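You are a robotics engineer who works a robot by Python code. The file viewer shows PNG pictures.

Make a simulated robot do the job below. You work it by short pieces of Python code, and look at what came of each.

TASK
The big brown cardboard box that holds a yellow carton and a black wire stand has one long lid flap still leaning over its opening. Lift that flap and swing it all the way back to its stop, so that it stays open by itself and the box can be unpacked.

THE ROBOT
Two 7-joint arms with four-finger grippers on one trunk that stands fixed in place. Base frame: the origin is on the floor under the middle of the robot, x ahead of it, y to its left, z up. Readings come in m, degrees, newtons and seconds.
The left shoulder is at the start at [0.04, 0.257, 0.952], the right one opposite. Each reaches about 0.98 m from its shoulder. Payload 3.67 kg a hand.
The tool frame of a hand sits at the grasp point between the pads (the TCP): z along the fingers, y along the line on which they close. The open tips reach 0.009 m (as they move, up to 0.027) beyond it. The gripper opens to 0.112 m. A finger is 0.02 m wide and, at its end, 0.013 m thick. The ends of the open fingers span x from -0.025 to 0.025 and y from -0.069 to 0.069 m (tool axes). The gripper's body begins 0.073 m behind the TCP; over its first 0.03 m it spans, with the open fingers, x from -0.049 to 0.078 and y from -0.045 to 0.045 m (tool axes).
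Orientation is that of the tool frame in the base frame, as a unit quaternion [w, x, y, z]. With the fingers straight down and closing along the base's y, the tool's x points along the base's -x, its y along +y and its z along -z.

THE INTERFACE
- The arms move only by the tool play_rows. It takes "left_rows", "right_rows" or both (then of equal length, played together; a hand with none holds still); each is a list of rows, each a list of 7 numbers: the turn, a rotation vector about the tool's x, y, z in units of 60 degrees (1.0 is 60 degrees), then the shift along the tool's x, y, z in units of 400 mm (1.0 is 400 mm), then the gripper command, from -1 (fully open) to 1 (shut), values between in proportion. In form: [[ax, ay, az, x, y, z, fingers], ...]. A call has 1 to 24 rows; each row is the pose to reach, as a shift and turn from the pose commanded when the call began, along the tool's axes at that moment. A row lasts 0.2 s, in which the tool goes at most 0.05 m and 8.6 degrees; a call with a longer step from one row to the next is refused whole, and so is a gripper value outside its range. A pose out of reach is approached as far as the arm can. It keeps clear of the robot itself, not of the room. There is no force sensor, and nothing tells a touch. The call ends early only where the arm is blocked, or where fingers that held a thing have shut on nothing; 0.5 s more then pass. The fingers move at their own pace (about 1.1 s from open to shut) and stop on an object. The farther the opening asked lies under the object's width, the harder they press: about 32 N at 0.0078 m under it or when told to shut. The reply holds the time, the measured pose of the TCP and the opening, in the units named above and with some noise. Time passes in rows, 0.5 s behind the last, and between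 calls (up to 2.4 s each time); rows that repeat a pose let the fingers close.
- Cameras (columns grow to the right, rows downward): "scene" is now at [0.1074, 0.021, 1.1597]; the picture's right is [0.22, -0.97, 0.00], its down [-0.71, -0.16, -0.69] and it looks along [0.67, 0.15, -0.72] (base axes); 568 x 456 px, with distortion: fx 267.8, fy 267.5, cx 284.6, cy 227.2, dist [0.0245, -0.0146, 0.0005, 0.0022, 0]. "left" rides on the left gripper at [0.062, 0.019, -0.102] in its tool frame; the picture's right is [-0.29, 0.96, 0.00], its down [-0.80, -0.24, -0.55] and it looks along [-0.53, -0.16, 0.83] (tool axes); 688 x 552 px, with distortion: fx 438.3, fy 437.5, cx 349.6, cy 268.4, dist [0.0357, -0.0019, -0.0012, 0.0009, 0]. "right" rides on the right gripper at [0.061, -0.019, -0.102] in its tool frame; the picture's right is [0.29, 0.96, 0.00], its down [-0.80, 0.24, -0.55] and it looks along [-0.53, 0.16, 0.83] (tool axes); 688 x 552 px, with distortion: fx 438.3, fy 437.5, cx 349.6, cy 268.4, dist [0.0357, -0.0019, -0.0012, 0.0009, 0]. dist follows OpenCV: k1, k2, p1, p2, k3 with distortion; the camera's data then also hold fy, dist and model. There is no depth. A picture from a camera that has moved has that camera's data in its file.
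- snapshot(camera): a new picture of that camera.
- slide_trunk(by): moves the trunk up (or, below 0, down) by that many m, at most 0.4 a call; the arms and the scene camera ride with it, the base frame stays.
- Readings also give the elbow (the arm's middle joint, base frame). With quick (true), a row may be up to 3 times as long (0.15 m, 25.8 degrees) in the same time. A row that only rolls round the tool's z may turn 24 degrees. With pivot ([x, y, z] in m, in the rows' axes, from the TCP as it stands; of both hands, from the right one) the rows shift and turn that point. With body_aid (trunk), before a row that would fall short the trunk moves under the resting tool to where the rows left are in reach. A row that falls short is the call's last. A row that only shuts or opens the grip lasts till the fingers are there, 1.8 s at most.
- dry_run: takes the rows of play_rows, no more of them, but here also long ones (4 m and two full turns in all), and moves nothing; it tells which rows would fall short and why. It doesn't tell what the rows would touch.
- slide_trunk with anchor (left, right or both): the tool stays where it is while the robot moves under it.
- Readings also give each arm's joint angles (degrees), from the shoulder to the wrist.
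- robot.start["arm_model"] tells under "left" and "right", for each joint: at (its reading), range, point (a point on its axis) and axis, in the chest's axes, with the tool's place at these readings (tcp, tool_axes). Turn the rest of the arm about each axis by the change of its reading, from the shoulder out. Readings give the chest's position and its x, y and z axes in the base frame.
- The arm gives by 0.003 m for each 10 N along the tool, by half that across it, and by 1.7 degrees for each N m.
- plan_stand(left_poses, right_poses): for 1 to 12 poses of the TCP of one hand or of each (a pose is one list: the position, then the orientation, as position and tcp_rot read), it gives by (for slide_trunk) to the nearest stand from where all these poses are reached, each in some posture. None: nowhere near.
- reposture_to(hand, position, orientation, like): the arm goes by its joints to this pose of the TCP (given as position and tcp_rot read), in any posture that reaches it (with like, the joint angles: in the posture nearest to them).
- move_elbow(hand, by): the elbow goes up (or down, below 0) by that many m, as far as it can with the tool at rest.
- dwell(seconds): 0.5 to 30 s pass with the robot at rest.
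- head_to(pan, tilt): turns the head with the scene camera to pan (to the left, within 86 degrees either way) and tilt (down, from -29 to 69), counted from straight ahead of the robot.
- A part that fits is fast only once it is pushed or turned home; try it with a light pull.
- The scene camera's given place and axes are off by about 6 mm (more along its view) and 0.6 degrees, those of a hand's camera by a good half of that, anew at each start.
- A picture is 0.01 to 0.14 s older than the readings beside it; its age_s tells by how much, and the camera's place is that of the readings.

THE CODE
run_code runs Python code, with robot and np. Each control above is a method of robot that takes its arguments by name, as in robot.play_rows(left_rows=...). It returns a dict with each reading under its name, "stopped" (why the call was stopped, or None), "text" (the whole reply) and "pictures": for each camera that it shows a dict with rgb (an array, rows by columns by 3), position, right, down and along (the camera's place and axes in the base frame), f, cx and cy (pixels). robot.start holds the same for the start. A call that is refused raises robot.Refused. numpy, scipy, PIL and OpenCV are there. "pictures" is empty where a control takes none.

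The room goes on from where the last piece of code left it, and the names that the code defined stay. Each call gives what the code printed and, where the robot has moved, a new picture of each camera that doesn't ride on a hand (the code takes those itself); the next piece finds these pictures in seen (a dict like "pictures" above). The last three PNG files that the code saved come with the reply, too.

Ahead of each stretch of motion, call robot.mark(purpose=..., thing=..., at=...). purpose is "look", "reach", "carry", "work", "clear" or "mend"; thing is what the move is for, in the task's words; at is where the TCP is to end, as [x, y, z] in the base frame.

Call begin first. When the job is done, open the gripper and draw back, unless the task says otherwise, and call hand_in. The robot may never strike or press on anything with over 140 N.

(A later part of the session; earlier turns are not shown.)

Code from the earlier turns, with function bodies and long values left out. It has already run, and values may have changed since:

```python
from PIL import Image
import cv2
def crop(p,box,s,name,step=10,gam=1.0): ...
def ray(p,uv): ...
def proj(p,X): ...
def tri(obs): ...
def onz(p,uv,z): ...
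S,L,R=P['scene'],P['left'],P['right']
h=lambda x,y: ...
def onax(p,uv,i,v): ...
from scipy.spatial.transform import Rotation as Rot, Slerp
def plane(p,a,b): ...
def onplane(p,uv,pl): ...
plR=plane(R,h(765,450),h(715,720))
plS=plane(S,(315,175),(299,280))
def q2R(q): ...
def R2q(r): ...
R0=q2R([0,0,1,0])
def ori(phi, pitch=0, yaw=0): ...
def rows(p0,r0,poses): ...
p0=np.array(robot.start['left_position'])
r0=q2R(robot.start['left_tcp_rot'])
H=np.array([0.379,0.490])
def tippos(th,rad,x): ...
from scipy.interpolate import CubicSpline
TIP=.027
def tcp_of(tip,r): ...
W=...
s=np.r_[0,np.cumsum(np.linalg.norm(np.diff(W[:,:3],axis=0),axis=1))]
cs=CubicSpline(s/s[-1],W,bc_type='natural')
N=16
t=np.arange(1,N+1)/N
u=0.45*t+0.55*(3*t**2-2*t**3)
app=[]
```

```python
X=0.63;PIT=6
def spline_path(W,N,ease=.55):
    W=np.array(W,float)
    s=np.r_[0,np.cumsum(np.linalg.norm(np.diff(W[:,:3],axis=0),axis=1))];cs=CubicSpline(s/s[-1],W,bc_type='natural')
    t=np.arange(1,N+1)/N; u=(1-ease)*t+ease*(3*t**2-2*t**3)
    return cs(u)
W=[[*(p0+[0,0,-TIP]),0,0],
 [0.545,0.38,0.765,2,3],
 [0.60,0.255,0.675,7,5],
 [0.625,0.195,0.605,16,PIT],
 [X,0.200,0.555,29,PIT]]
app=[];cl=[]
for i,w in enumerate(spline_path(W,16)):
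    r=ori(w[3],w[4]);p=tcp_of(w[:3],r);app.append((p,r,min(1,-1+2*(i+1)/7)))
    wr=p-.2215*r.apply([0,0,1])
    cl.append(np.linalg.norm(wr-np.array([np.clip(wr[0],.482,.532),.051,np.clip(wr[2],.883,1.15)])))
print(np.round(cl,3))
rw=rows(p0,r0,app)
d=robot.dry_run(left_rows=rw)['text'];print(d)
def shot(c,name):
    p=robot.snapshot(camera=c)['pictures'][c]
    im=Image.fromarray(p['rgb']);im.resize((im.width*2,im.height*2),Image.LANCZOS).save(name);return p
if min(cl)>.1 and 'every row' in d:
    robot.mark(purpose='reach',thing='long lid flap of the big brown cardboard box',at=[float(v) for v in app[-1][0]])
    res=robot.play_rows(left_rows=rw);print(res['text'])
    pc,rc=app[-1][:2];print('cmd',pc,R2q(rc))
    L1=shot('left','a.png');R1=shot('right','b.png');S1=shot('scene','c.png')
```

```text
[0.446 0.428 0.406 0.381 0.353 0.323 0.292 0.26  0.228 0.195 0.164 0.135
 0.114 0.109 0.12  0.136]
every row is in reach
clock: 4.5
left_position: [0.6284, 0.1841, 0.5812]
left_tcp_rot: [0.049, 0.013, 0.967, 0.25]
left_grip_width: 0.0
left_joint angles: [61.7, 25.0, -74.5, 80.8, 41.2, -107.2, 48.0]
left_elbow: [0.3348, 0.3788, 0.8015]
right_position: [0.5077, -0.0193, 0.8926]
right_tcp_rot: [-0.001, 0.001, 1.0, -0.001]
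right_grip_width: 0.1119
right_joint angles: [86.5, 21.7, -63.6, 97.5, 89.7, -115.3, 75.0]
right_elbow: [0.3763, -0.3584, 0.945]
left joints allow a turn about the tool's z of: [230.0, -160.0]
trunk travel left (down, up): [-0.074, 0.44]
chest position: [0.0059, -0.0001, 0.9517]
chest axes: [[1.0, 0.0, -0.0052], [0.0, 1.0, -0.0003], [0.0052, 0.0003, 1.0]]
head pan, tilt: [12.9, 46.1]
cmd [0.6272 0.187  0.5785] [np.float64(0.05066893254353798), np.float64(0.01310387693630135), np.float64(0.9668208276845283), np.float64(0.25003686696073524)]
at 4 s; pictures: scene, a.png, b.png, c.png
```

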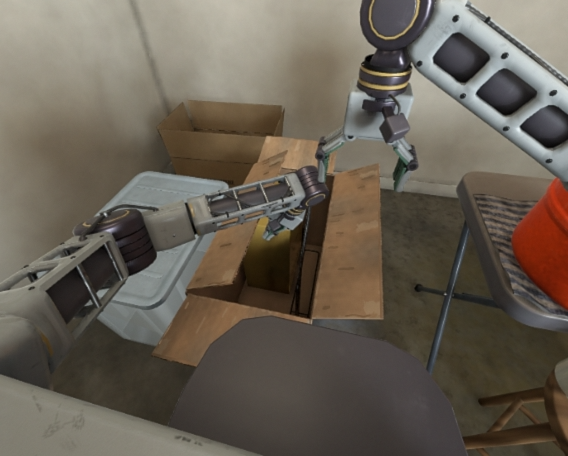

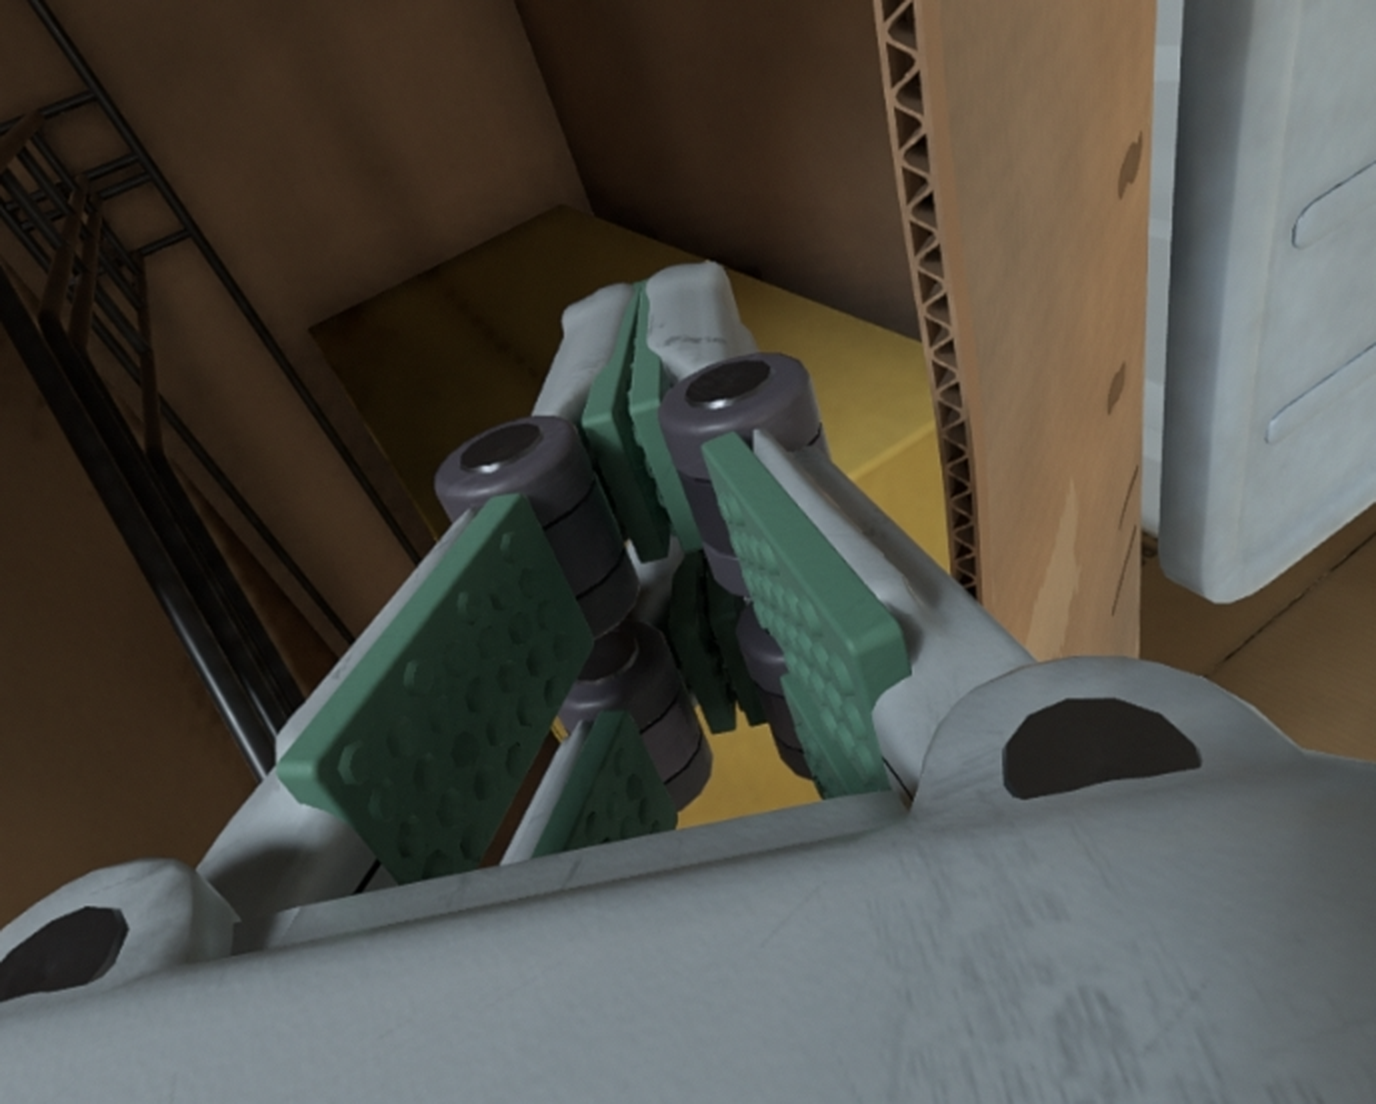

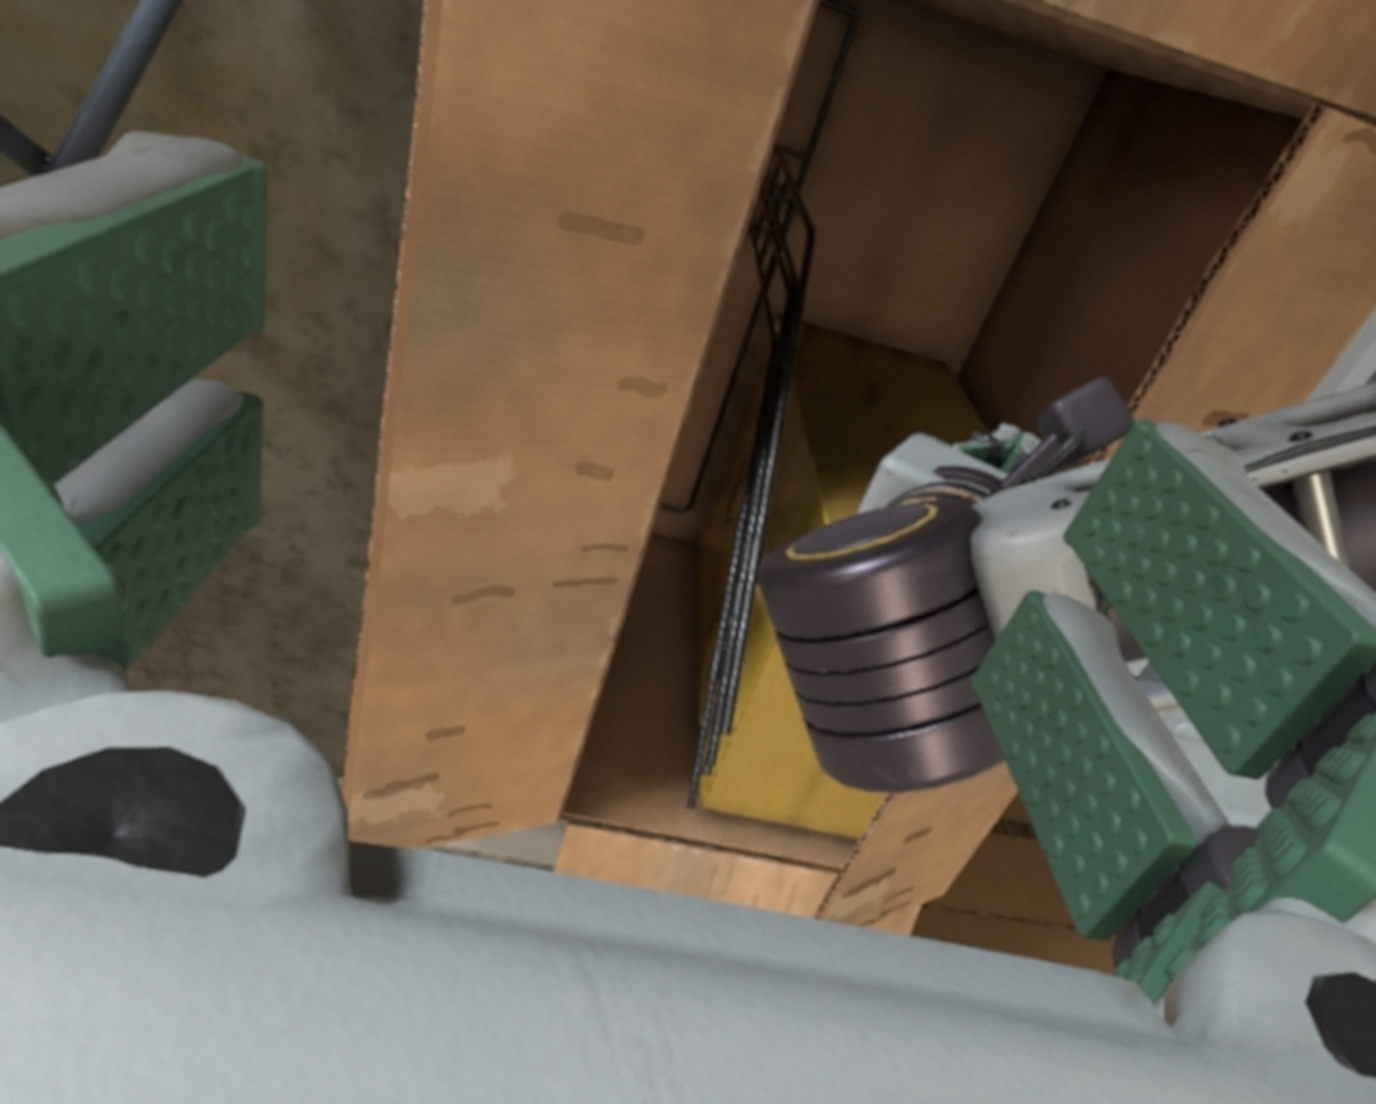

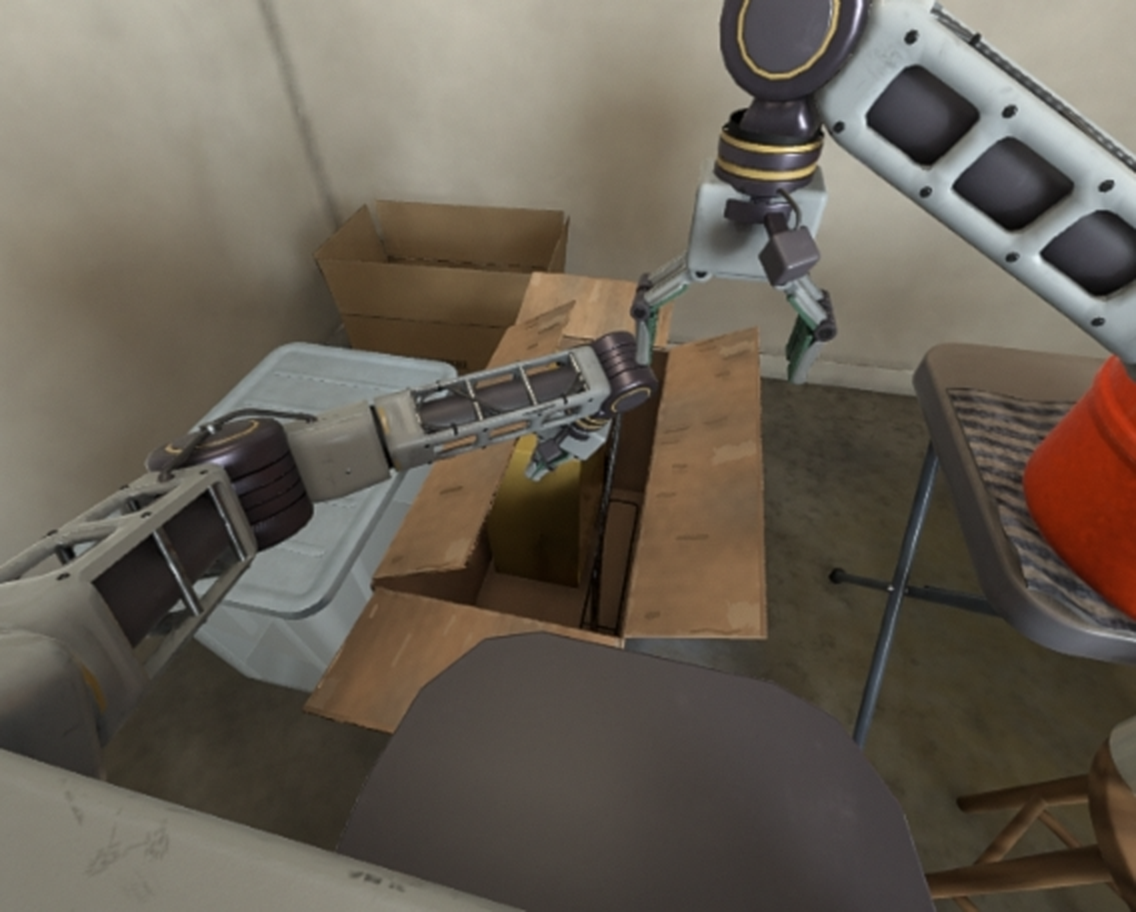

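```python
def arc(lst,g=1):
    out=[]
    for th,rad,phi in lst:
        r=ori(phi,PIT);out.append((tcp_of(tippos(th,rad,X),r),r,g))
    return out
sw=arc([(19,.176,33),(19.5,.161,37),(23,.150,40),(29,.146,42),(36,.145,42),(44,.145,42),(52,.145,42),(60,.145,42),(68,.145,42),(76,.145,42),(84,.145,41),(92,.145,40),(99,.145,39),(104,.145,38)])
rw=rows(pc,rc,sw)
d=robot.dry_run(left_rows=rw)['text'];print(d)
if 'every row' in d:
    robot.mark(purpose='work',thing='long lid flap of the big brown cardboard box',at=[float(v) for v in sw[-1][0]])
    res=robot.play_rows(left_rows=rw);print(res['text'])
    pc,rc=sw[-1][:2];print('cmd',pc,R2q(rc))
    L2=shot('left','a.png');R2=shot('right','b.png');S2=shot('scene','c.png')
```

```text
every row is in reach
clock: 8.2
left_position: [0.6265, 0.3962, 0.6538]
left_tcp_rot: [0.048, 0.019, 0.944, 0.326]
left_grip_width: 0.0
left_joint angles: [66.5, 48.3, -75.0, 91.2, 40.8, -106.9, 34.7]
left_elbow: [0.28, 0.4966, 0.8583]
right_position: [0.507, -0.0175, 0.8925]
right_tcp_rot: [-0.001, 0.001, 1.0, -0.001]
right_grip_width: 0.1119
right_joint angles: [86.4, 21.7, -63.6, 97.5, 89.7, -115.3, 74.9]
right_elbow: [0.3763, -0.3584, 0.945]
left joints allow a turn about the tool's z of: [220.0, -150.0]
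trunk travel left (down, up): [-0.074, 0.44]
chest position: [0.0044, 0.0004, 0.9518]
chest axes: [[1.0, 0.0001, -0.0051], [-0.0001, 1.0, -0.001], [0.0051, 0.001, 1.0]]
head pan, tilt: [12.9, 46.1]
cmd [0.6272 0.3975 0.6519] [np.float64(0.049484618799456426), np.float64(0.01703892068576573), np.float64(0.9442227752525532), np.float64(0.32512197461645564)]
at 8 s; pictures: scene, a.png, b.png, c.png
```

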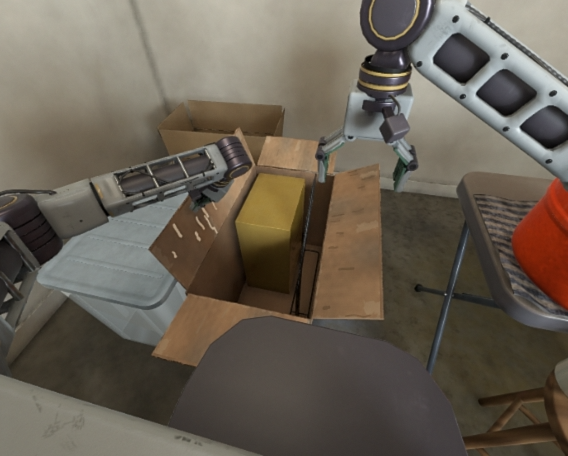

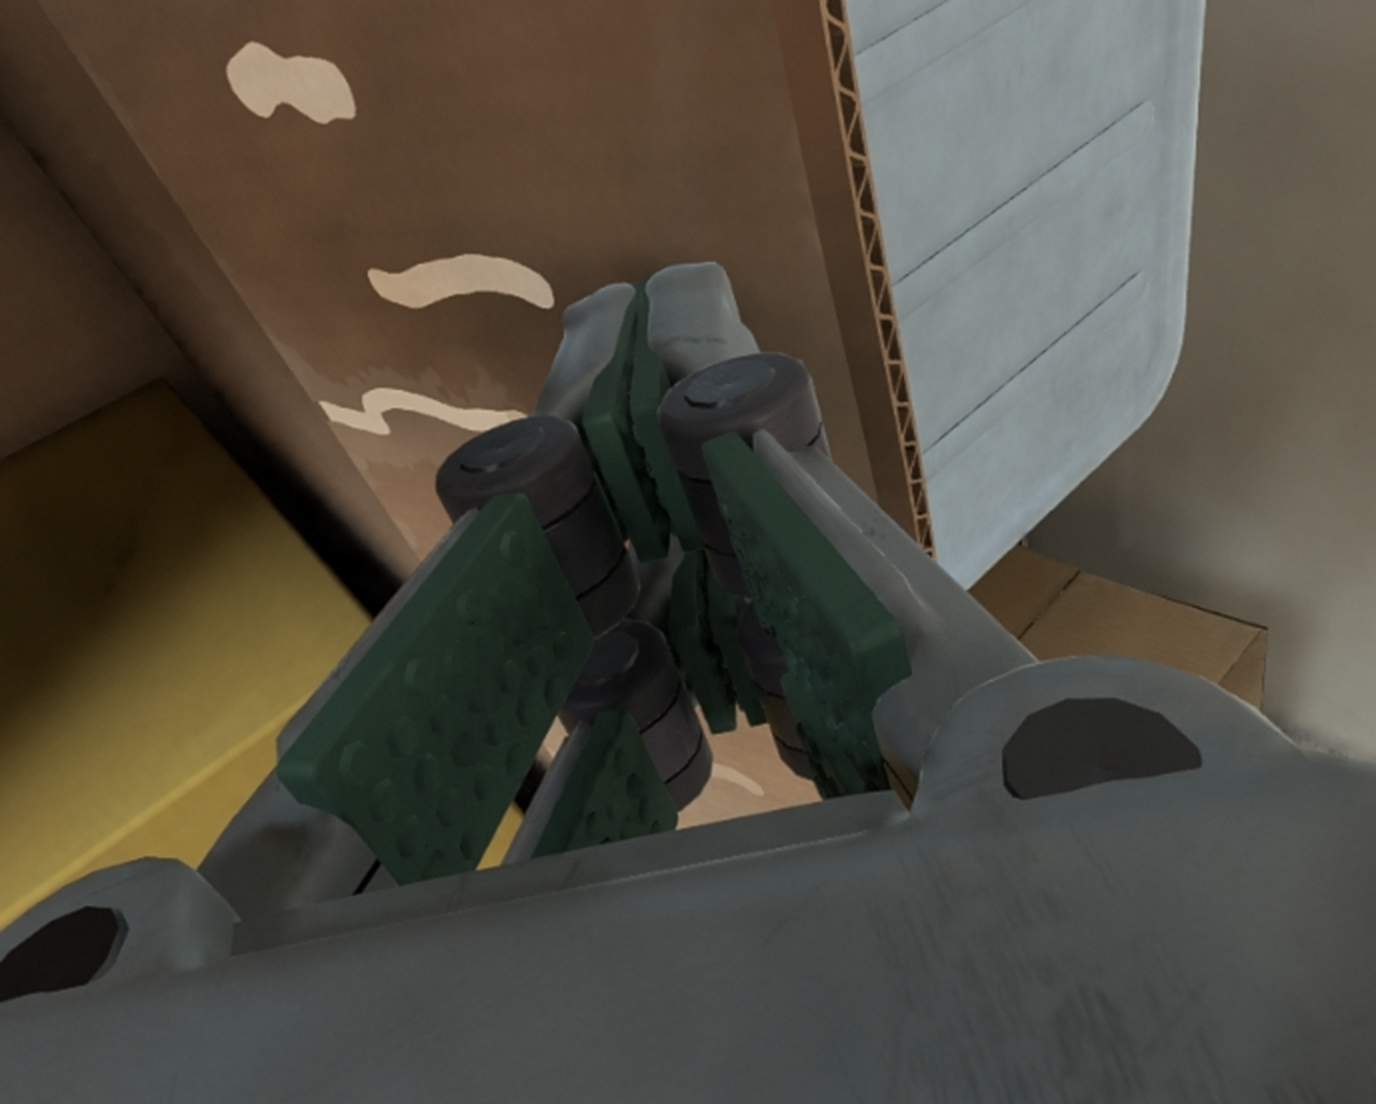

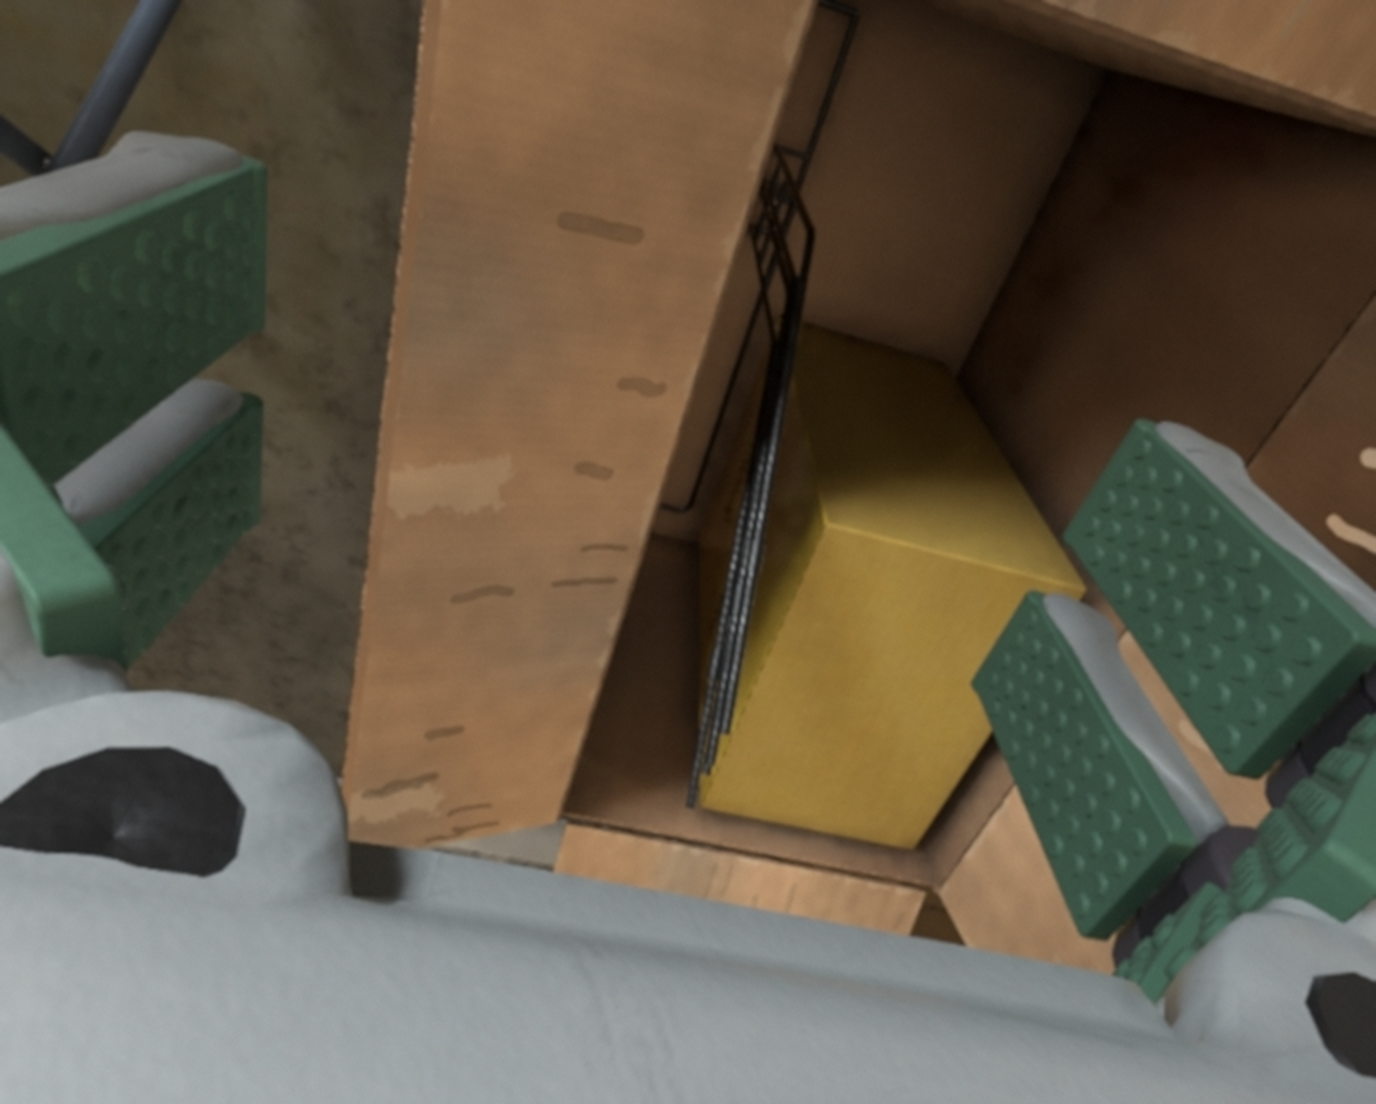

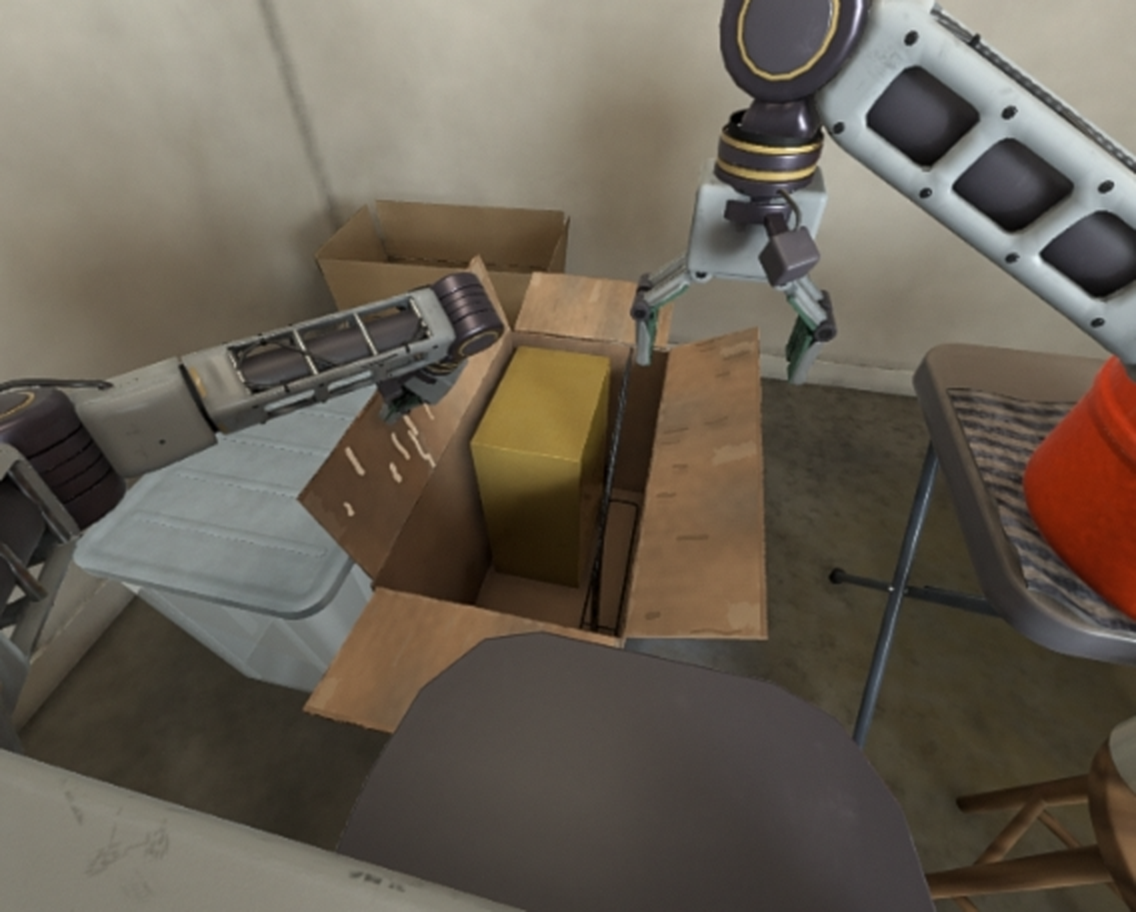

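```python
def edge_angle(p,uv,rad=.175):
    o,d=ray(p,uv);o2=o[1:]-H;d2=d[1:]
    ts=np.roots([d2@d2,2*o2@d2,o2@o2-rad**2]);out=[]
    for t in ts:
        if abs(t.imag)<1e-9 and t.real>0:
            Xp=o+d*t.real;out.append((round(float(np.degrees(np.arctan2(Xp[2]-H[1],H[0]-Xp[1]))%360),1),round(float(Xp[0]),3)))
    return out
print(edge_angle(S2,h(299,498)),edge_angle(S2,h(479,255)),edge_angle(L2,h(833,10)),edge_angle(L2,h(922,530)))
def shift(pa,pb,pts,win=21):
    g=lambda p:cv2.cvtColor(p['rgb'],cv2.COLOR_RGB2GRAY).astype(np.float32)
    a,b=g(pa),g(pb);out={}
    for k,(x,y) in pts.items():
        w=win//2;m=10
        t=a[y-w:y+w+1,x-w:x+w+1];s=b[y-w-m:y+w+m+1,x-w-m:x+w+m+1]
        c=cv2.matchTemplate(cv2.resize(s,None,fx=8,fy=8,interpolation=cv2.INTER_CUBIC),cv2.resize(t,None,fx=8,fy=8,interpolation=cv2.INTER_CUBIC),cv2.TM_CCOEFF_NORMED)
        _,v,_,l=cv2.minMaxLoc(c);out[k]=(l[0]/8-m,l[1]/8-m,round(v,2))
    return out
SP={'box r corner':(383,318),'box near flap':(153,354),'box mark':(346,268),'bg foot':(418,288),'bg chair':(466,176)}
RP={'box mark':(299,113),'box mark2':(320,192),'yellow':(413,262),'bg':(25,78)}
print(shift(S,S2,SP));print(shift(R,R2,RP))
def defl(n=6):
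    rs=[robot.snapshot(camera='left') for _ in range(n)]
    if 'left_position' not in rs[0]: return None
    ps=np.array([r['left_position'] for r in rs]);rr=Rot.concatenate([q2R(r['left_tcp_rot']) for r in rs]).mean()
    return (ps.mean(0)-pc)*1000,ps.std(0)*1000,(rr*rc.inv()).as_rotvec(degrees=True),rs[-1]['clock']
print(defl())
```

```text
[(175.7, 0.533), (106.1, 0.433)] [(175.6, 1.372), (106.2, 1.075)] [(162.7, 0.608), (108.7, 0.578)] [(163.1, 0.8), (108.6, 0.66)]
{'box r corner': (-0.125, 0.25, 1.0), 'box near flap': (0.0, 0.125, 0.99), 'box mark': (0.0, 0.0, 0.98), 'bg foot': (0.0, -0.125, 1.0), 'bg chair': (0.0, -0.125, 0.99)}
{'box mark': (0.875, 0.375, 0.99), 'box mark2': (0.375, 0.375, 0.99), 'yellow': (0.5, 0.25, 1.0), 'bg': (0.375, 0.0, 0.99)}
None
at 8 s; pictures: none, as the robot has not moved
```

```python
def phi_of(th): return float(np.interp(th,[104,160,180],[38,22,14]))
thc=104;log=[]
def push_to(th,n):
    global pc,rc,thc,res,Ln,Rn,Sn
    sw=arc([(t,.145,phi_of(t)) for t in np.linspace(thc,th,n+1)[1:]])
    robot.mark(purpose='work',thing='long lid flap of the big brown cardboard box',at=[float(v) for v in sw[-1][0]])
    res=robot.play_rows(left_rows=rows(pc,rc,sw))
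    pc,rc=sw[-1][:2];thc=th
    e=(np.array(res['left_position'])-pc)*1000;tg=np.array([0,np.sin(np.radians(th)),np.cos(np.radians(th))])
    Ln=shot('left','a.png');Rn=shot('right','b.png');Sn=shot('scene','c.png')
    a,b=shift(S,Sn,SP),shift(R,Rn,RP)
    mv=max(np.hypot(a[k][0]-a['bg foot'][0],a[k][1]-a['bg foot'][1]) for k in a if 'box' in k)
    print(th,'stopped',res['stopped'],'err',e,'along',round(e@tg,1),'rot',(q2R(res['left_tcp_rot'])*rc.inv()).as_rotvec(degrees=True),'box px',round(mv,2));print('  ',a,'\n  ',b)
    log.append((th,Ln,Sn,res))
    return res['stopped'] is None and e@tg>-3 and mv<.7
for th,n in [(119,3),(129,2),(139,2),(148,2),(155,2)]:
    if not push_to(th,n): break
```

```text
119 stopped None err [ 0.6223 -1.7931  3.7441] along -3.4 rot [ 0.0291 -0.0286  0.1346] box px 0.35
   {'box r corner': (0.0, 0.125, 1.0), 'box near flap': (-0.25, 0.125, 1.0), 'box mark': (0.0, -0.125, 0.97), 'bg foot': (0.0, -0.125, 0.99), 'bg chair': (0.125, -0.25, 1.0)} 
   {'box mark': (0.75, 0.25, 0.99), 'box mark2': (0.25, 0.25, 0.99), 'yellow': (0.375, 0.125, 1.0), 'bg': (0.25, 0.0, 1.0)}
at 9 s; pictures: scene, a.png, b.png, c.png
```

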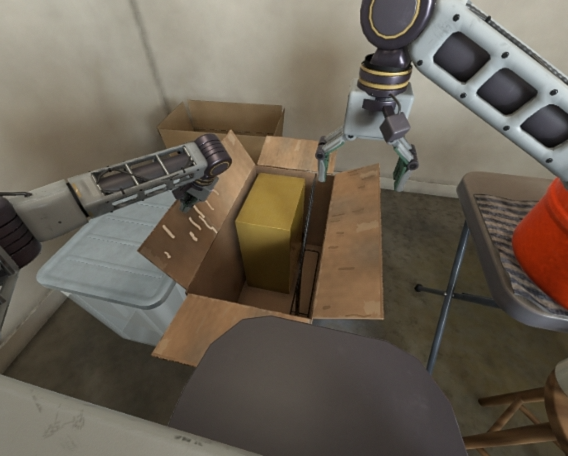

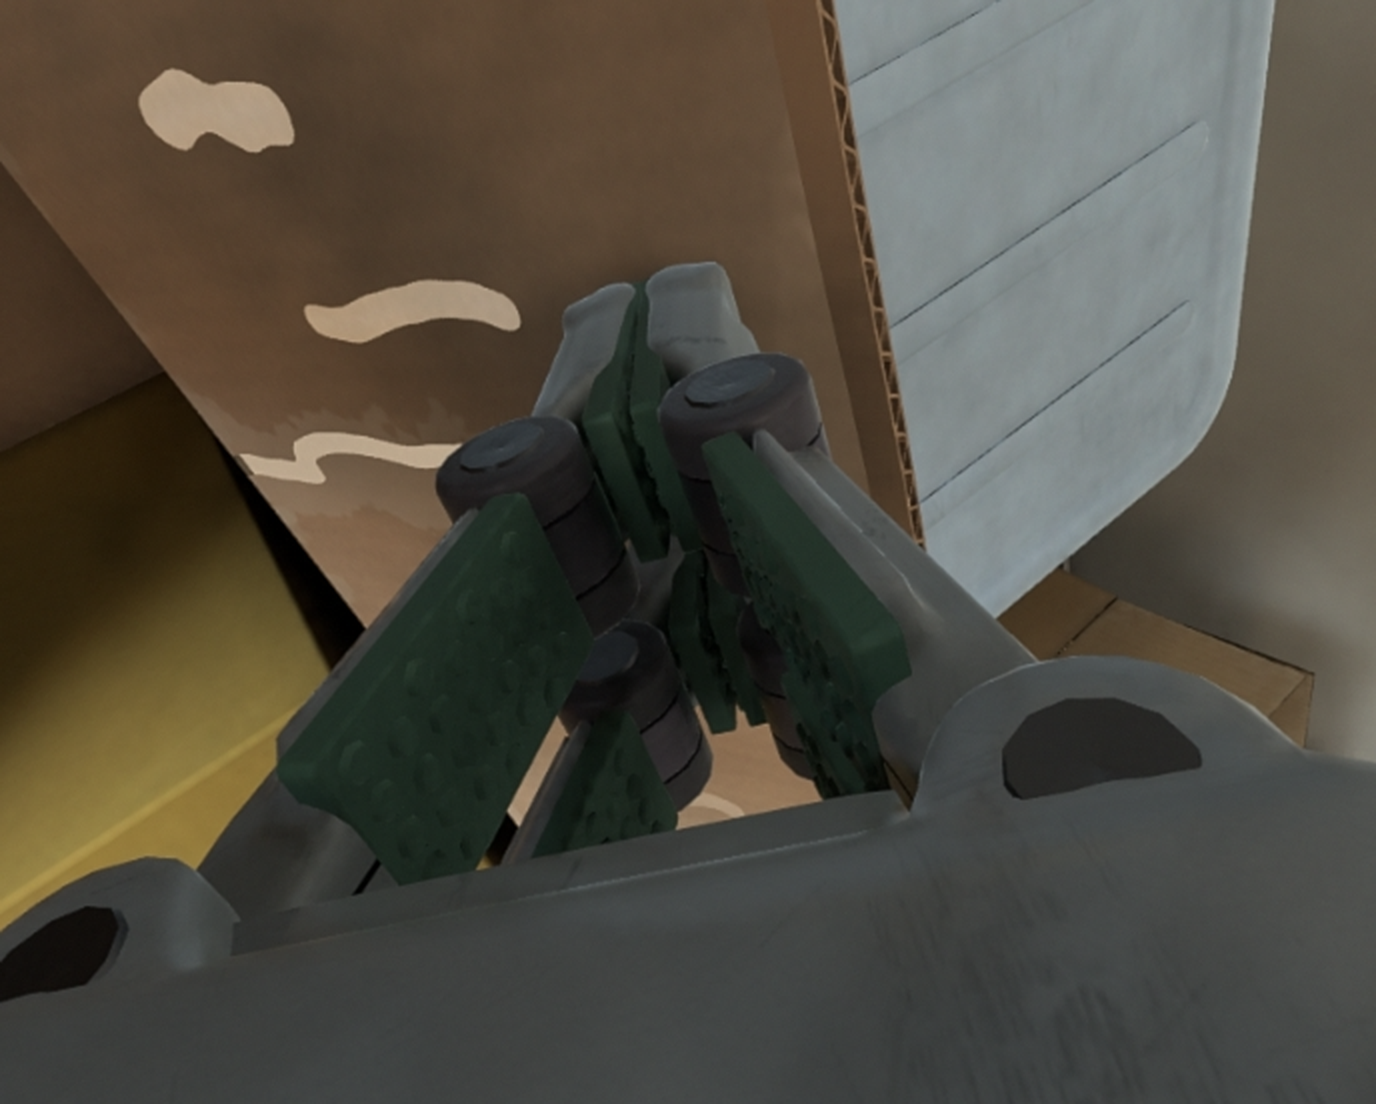

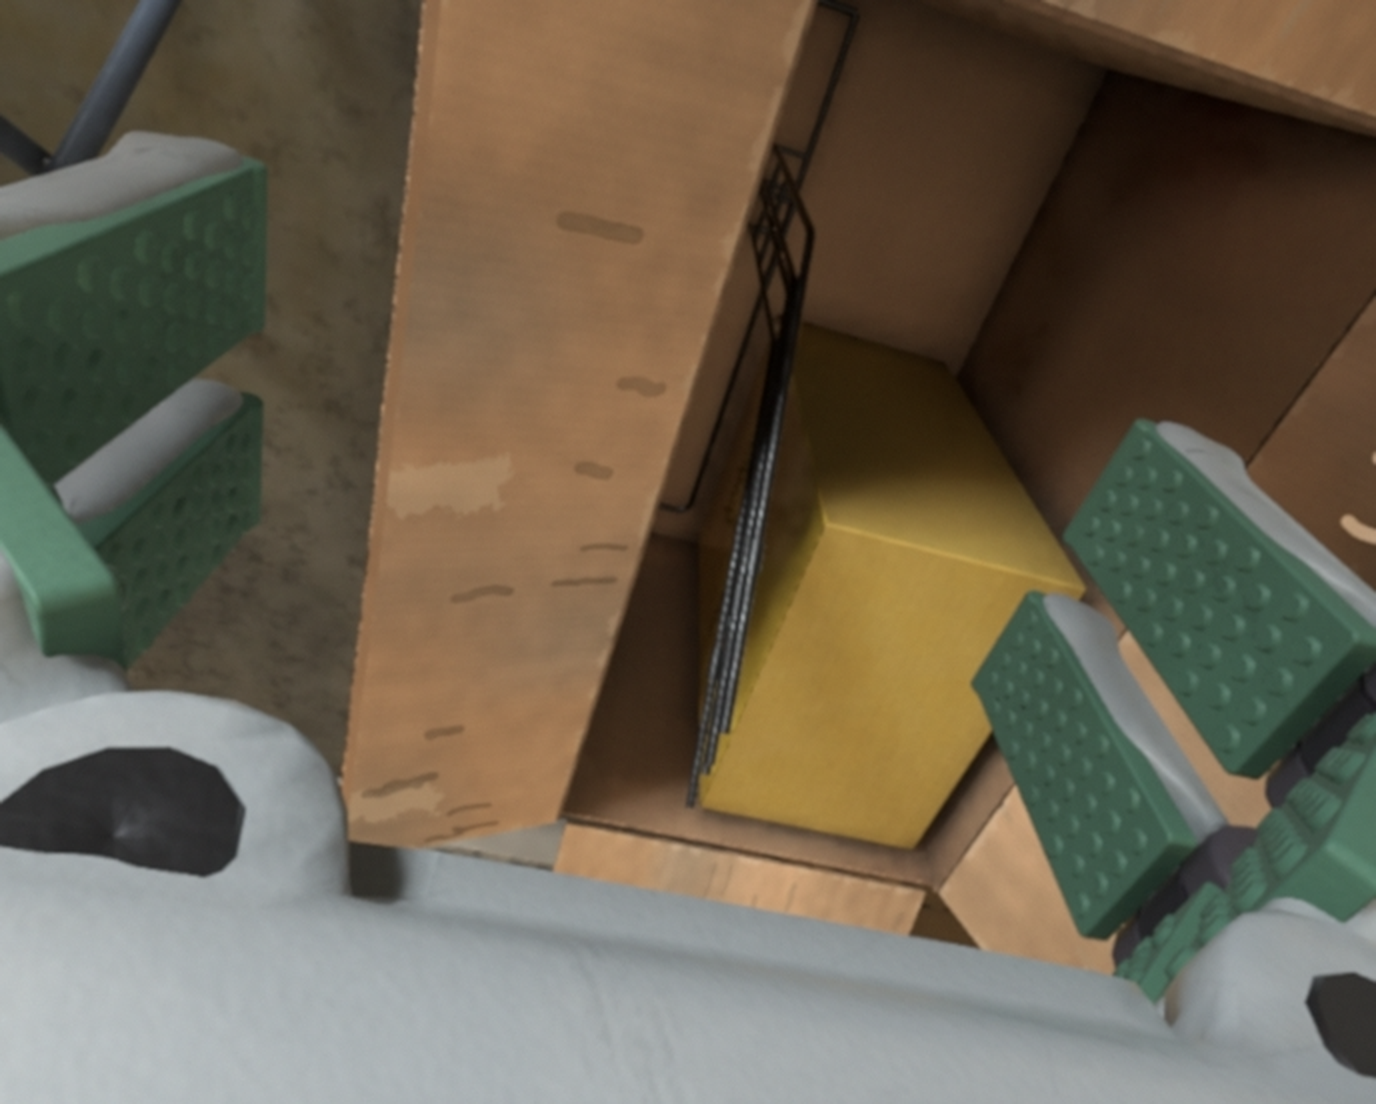

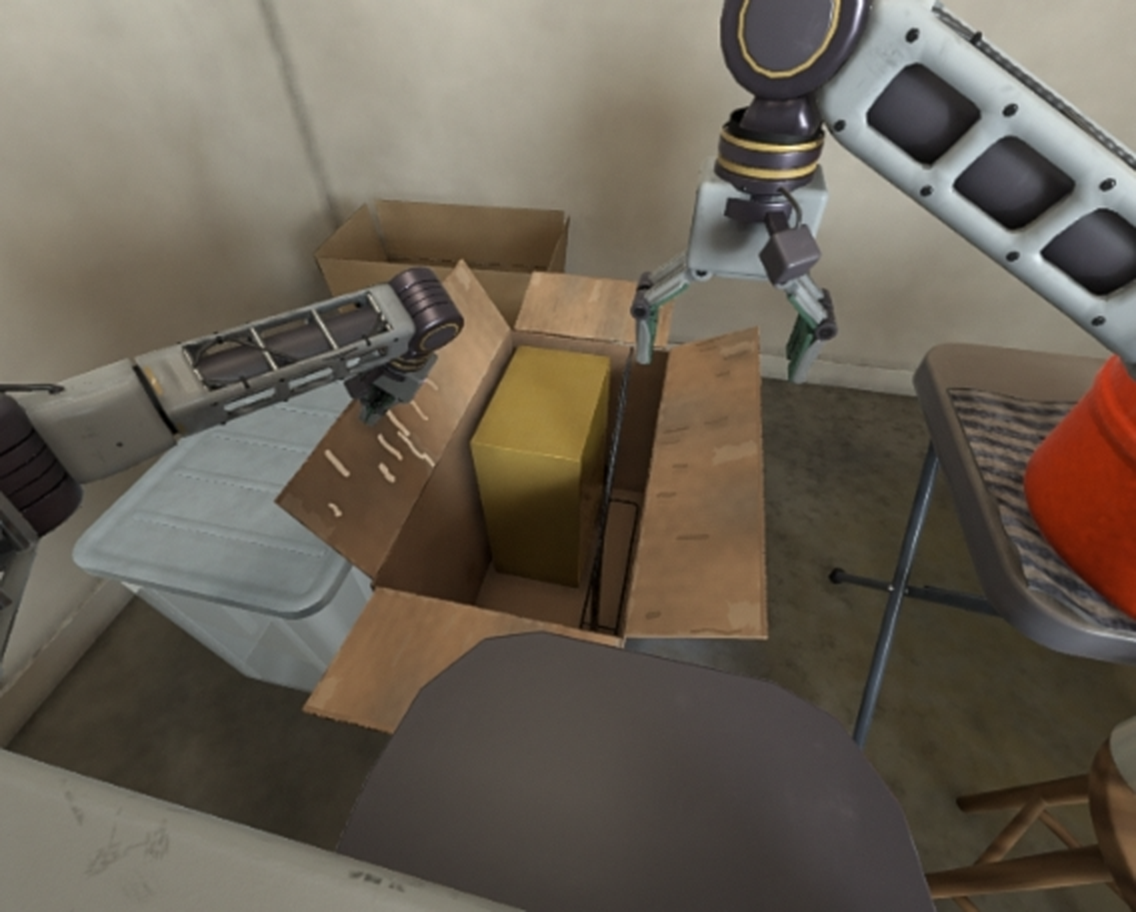

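```python
print(edge_angle(Sn,h(277,501)),edge_angle(Sn,h(461,260)))
BIAS=np.array([.4,-2.0,2.6])
def push_to(th,n):
    global pc,rc,thc,res,Ln,Rn,Sn
    sw=arc([(t,.145,phi_of(t)) for t in np.linspace(thc,th,n+1)[1:]])
    robot.mark(purpose='work',thing='long lid flap of the big brown cardboard box',at=[float(v) for v in sw[-1][0]])
    res=robot.play_rows(left_rows=rows(pc,rc,sw))
    pc,rc=sw[-1][:2];thc=th
    e=(np.array(res['left_position'])-pc)*1000-BIAS;tg=np.array([0,np.sin(np.radians(th)),np.cos(np.radians(th))])
    Ln=shot('left','a.png');Rn=shot('right','b.png');Sn=shot('scene','c.png')
    a,b=shift(S,Sn,SP),shift(R,Rn,RP)
    mv=max(np.hypot(a[k][0]-a['bg foot'][0],a[k][1]-a['bg foot'][1]) for k in a if 'box' in k)
    print(th,'stopped',res['stopped'],'err',e,'along',round(e@tg,1),'rot',(q2R(res['left_tcp_rot'])*rc.inv()).as_rotvec(degrees=True),'box px',round(mv,2));print('  ',a,'\n  ',b)
    log.append((th,Ln,Sn,res))
    return res['stopped'] is None and e@tg>-2.5 and mv<.7
for th,n in [(128,2),(138,2),(147,2),(156,2)]:
    if not push_to(th,n): break
```

```text
[(160.6, 0.491), (118.2, 0.431)] [(156.3, 1.227), (121.9, 1.081)]
128 stopped None err [-2.1777  0.8163  0.1563] along 0.5 rot [0.0978 0.1224 0.1645] box px 0.4
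   {'box r corner': (0.125, 0.0, 1.0), 'box near flap': (-0.25, 0.0, 1.0), 'box mark': (0.0, -0.125, 0.97), 'bg foot': (0.125, -0.125, 0.99), 'bg chair': (0.25, -0.375, 0.99)} 
   {'box mark': (0.375, 0.25, 0.99), 'box mark2': (0.375, 0.375, 0.99), 'yellow': (0.375, 0.25, 0.99), 'bg': (0.25, 0.0, 1.0)}
138 stopped None err [-0.7777  0.4684  0.3302] along 0.1 rot [0.1199 0.2796 0.1696] box px 0.56
   {'box r corner': (0.0, 0.0, 1.0), 'box near flap': (-0.375, 0.125, 1.0), 'box mark': (0.0, -0.125, 0.97), 'bg foot': (0.125, -0.125, 0.99), 'bg chair': (0.25, -0.375, 1.0)} 
   {'box mark': (0.625, 0.25, 0.99), 'box mark2': (0.5, 0.375, 0.99), 'yellow': (0.5, 0.375, 1.0), 'bg': (0.25, 0.0, 0.99)}
147 stopped None err [ 0.0223  1.6435 -0.0656] along 1.0 rot [-0.1687 -0.1977  0.3753] box px 0.45
   {'box r corner': (0.125, 0.0, 1.0), 'box near flap': (-0.25, 0.125, 1.0), 'box mark': (0.0, -0.125, 0.97), 'bg foot': (0.125, -0.125, 1.0), 'bg chair': (0.25, -0.375, 1.0)} 
   {'box mark': (0.625, 0.25, 0.99), 'box mark2': (0.375, 0.375, 0.99), 'yellow': (0.375, 0.25, 1.0), 'bg': (0.25, 0.0, 1.0)}
156 stopped None err [-1.8777  1.7895 -0.2681] along 1.0 rot [-0.1593  0.0475 -0.0569] box px 0.35
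   {'box r corner': (0.125, 0.0, 1.0), 'box near flap': (-0.25, 0.125, 1.0), 'box mark': (0.0, -0.125, 0.97), 'bg foot': (0.0, -0.125, 0.99), 'bg chair': (0.25, -0.25, 1.0)} 
   {'box mark': (0.75, 0.25, 0.99), 'box mark2': (0.25, 0.25, 0.99), 'yellow': (0.5, 0.25, 1.0), 'bg': (0.25, 0.0, 1.0)}
at 13 s; pictures: scene, a.png, b.png, c.png
```

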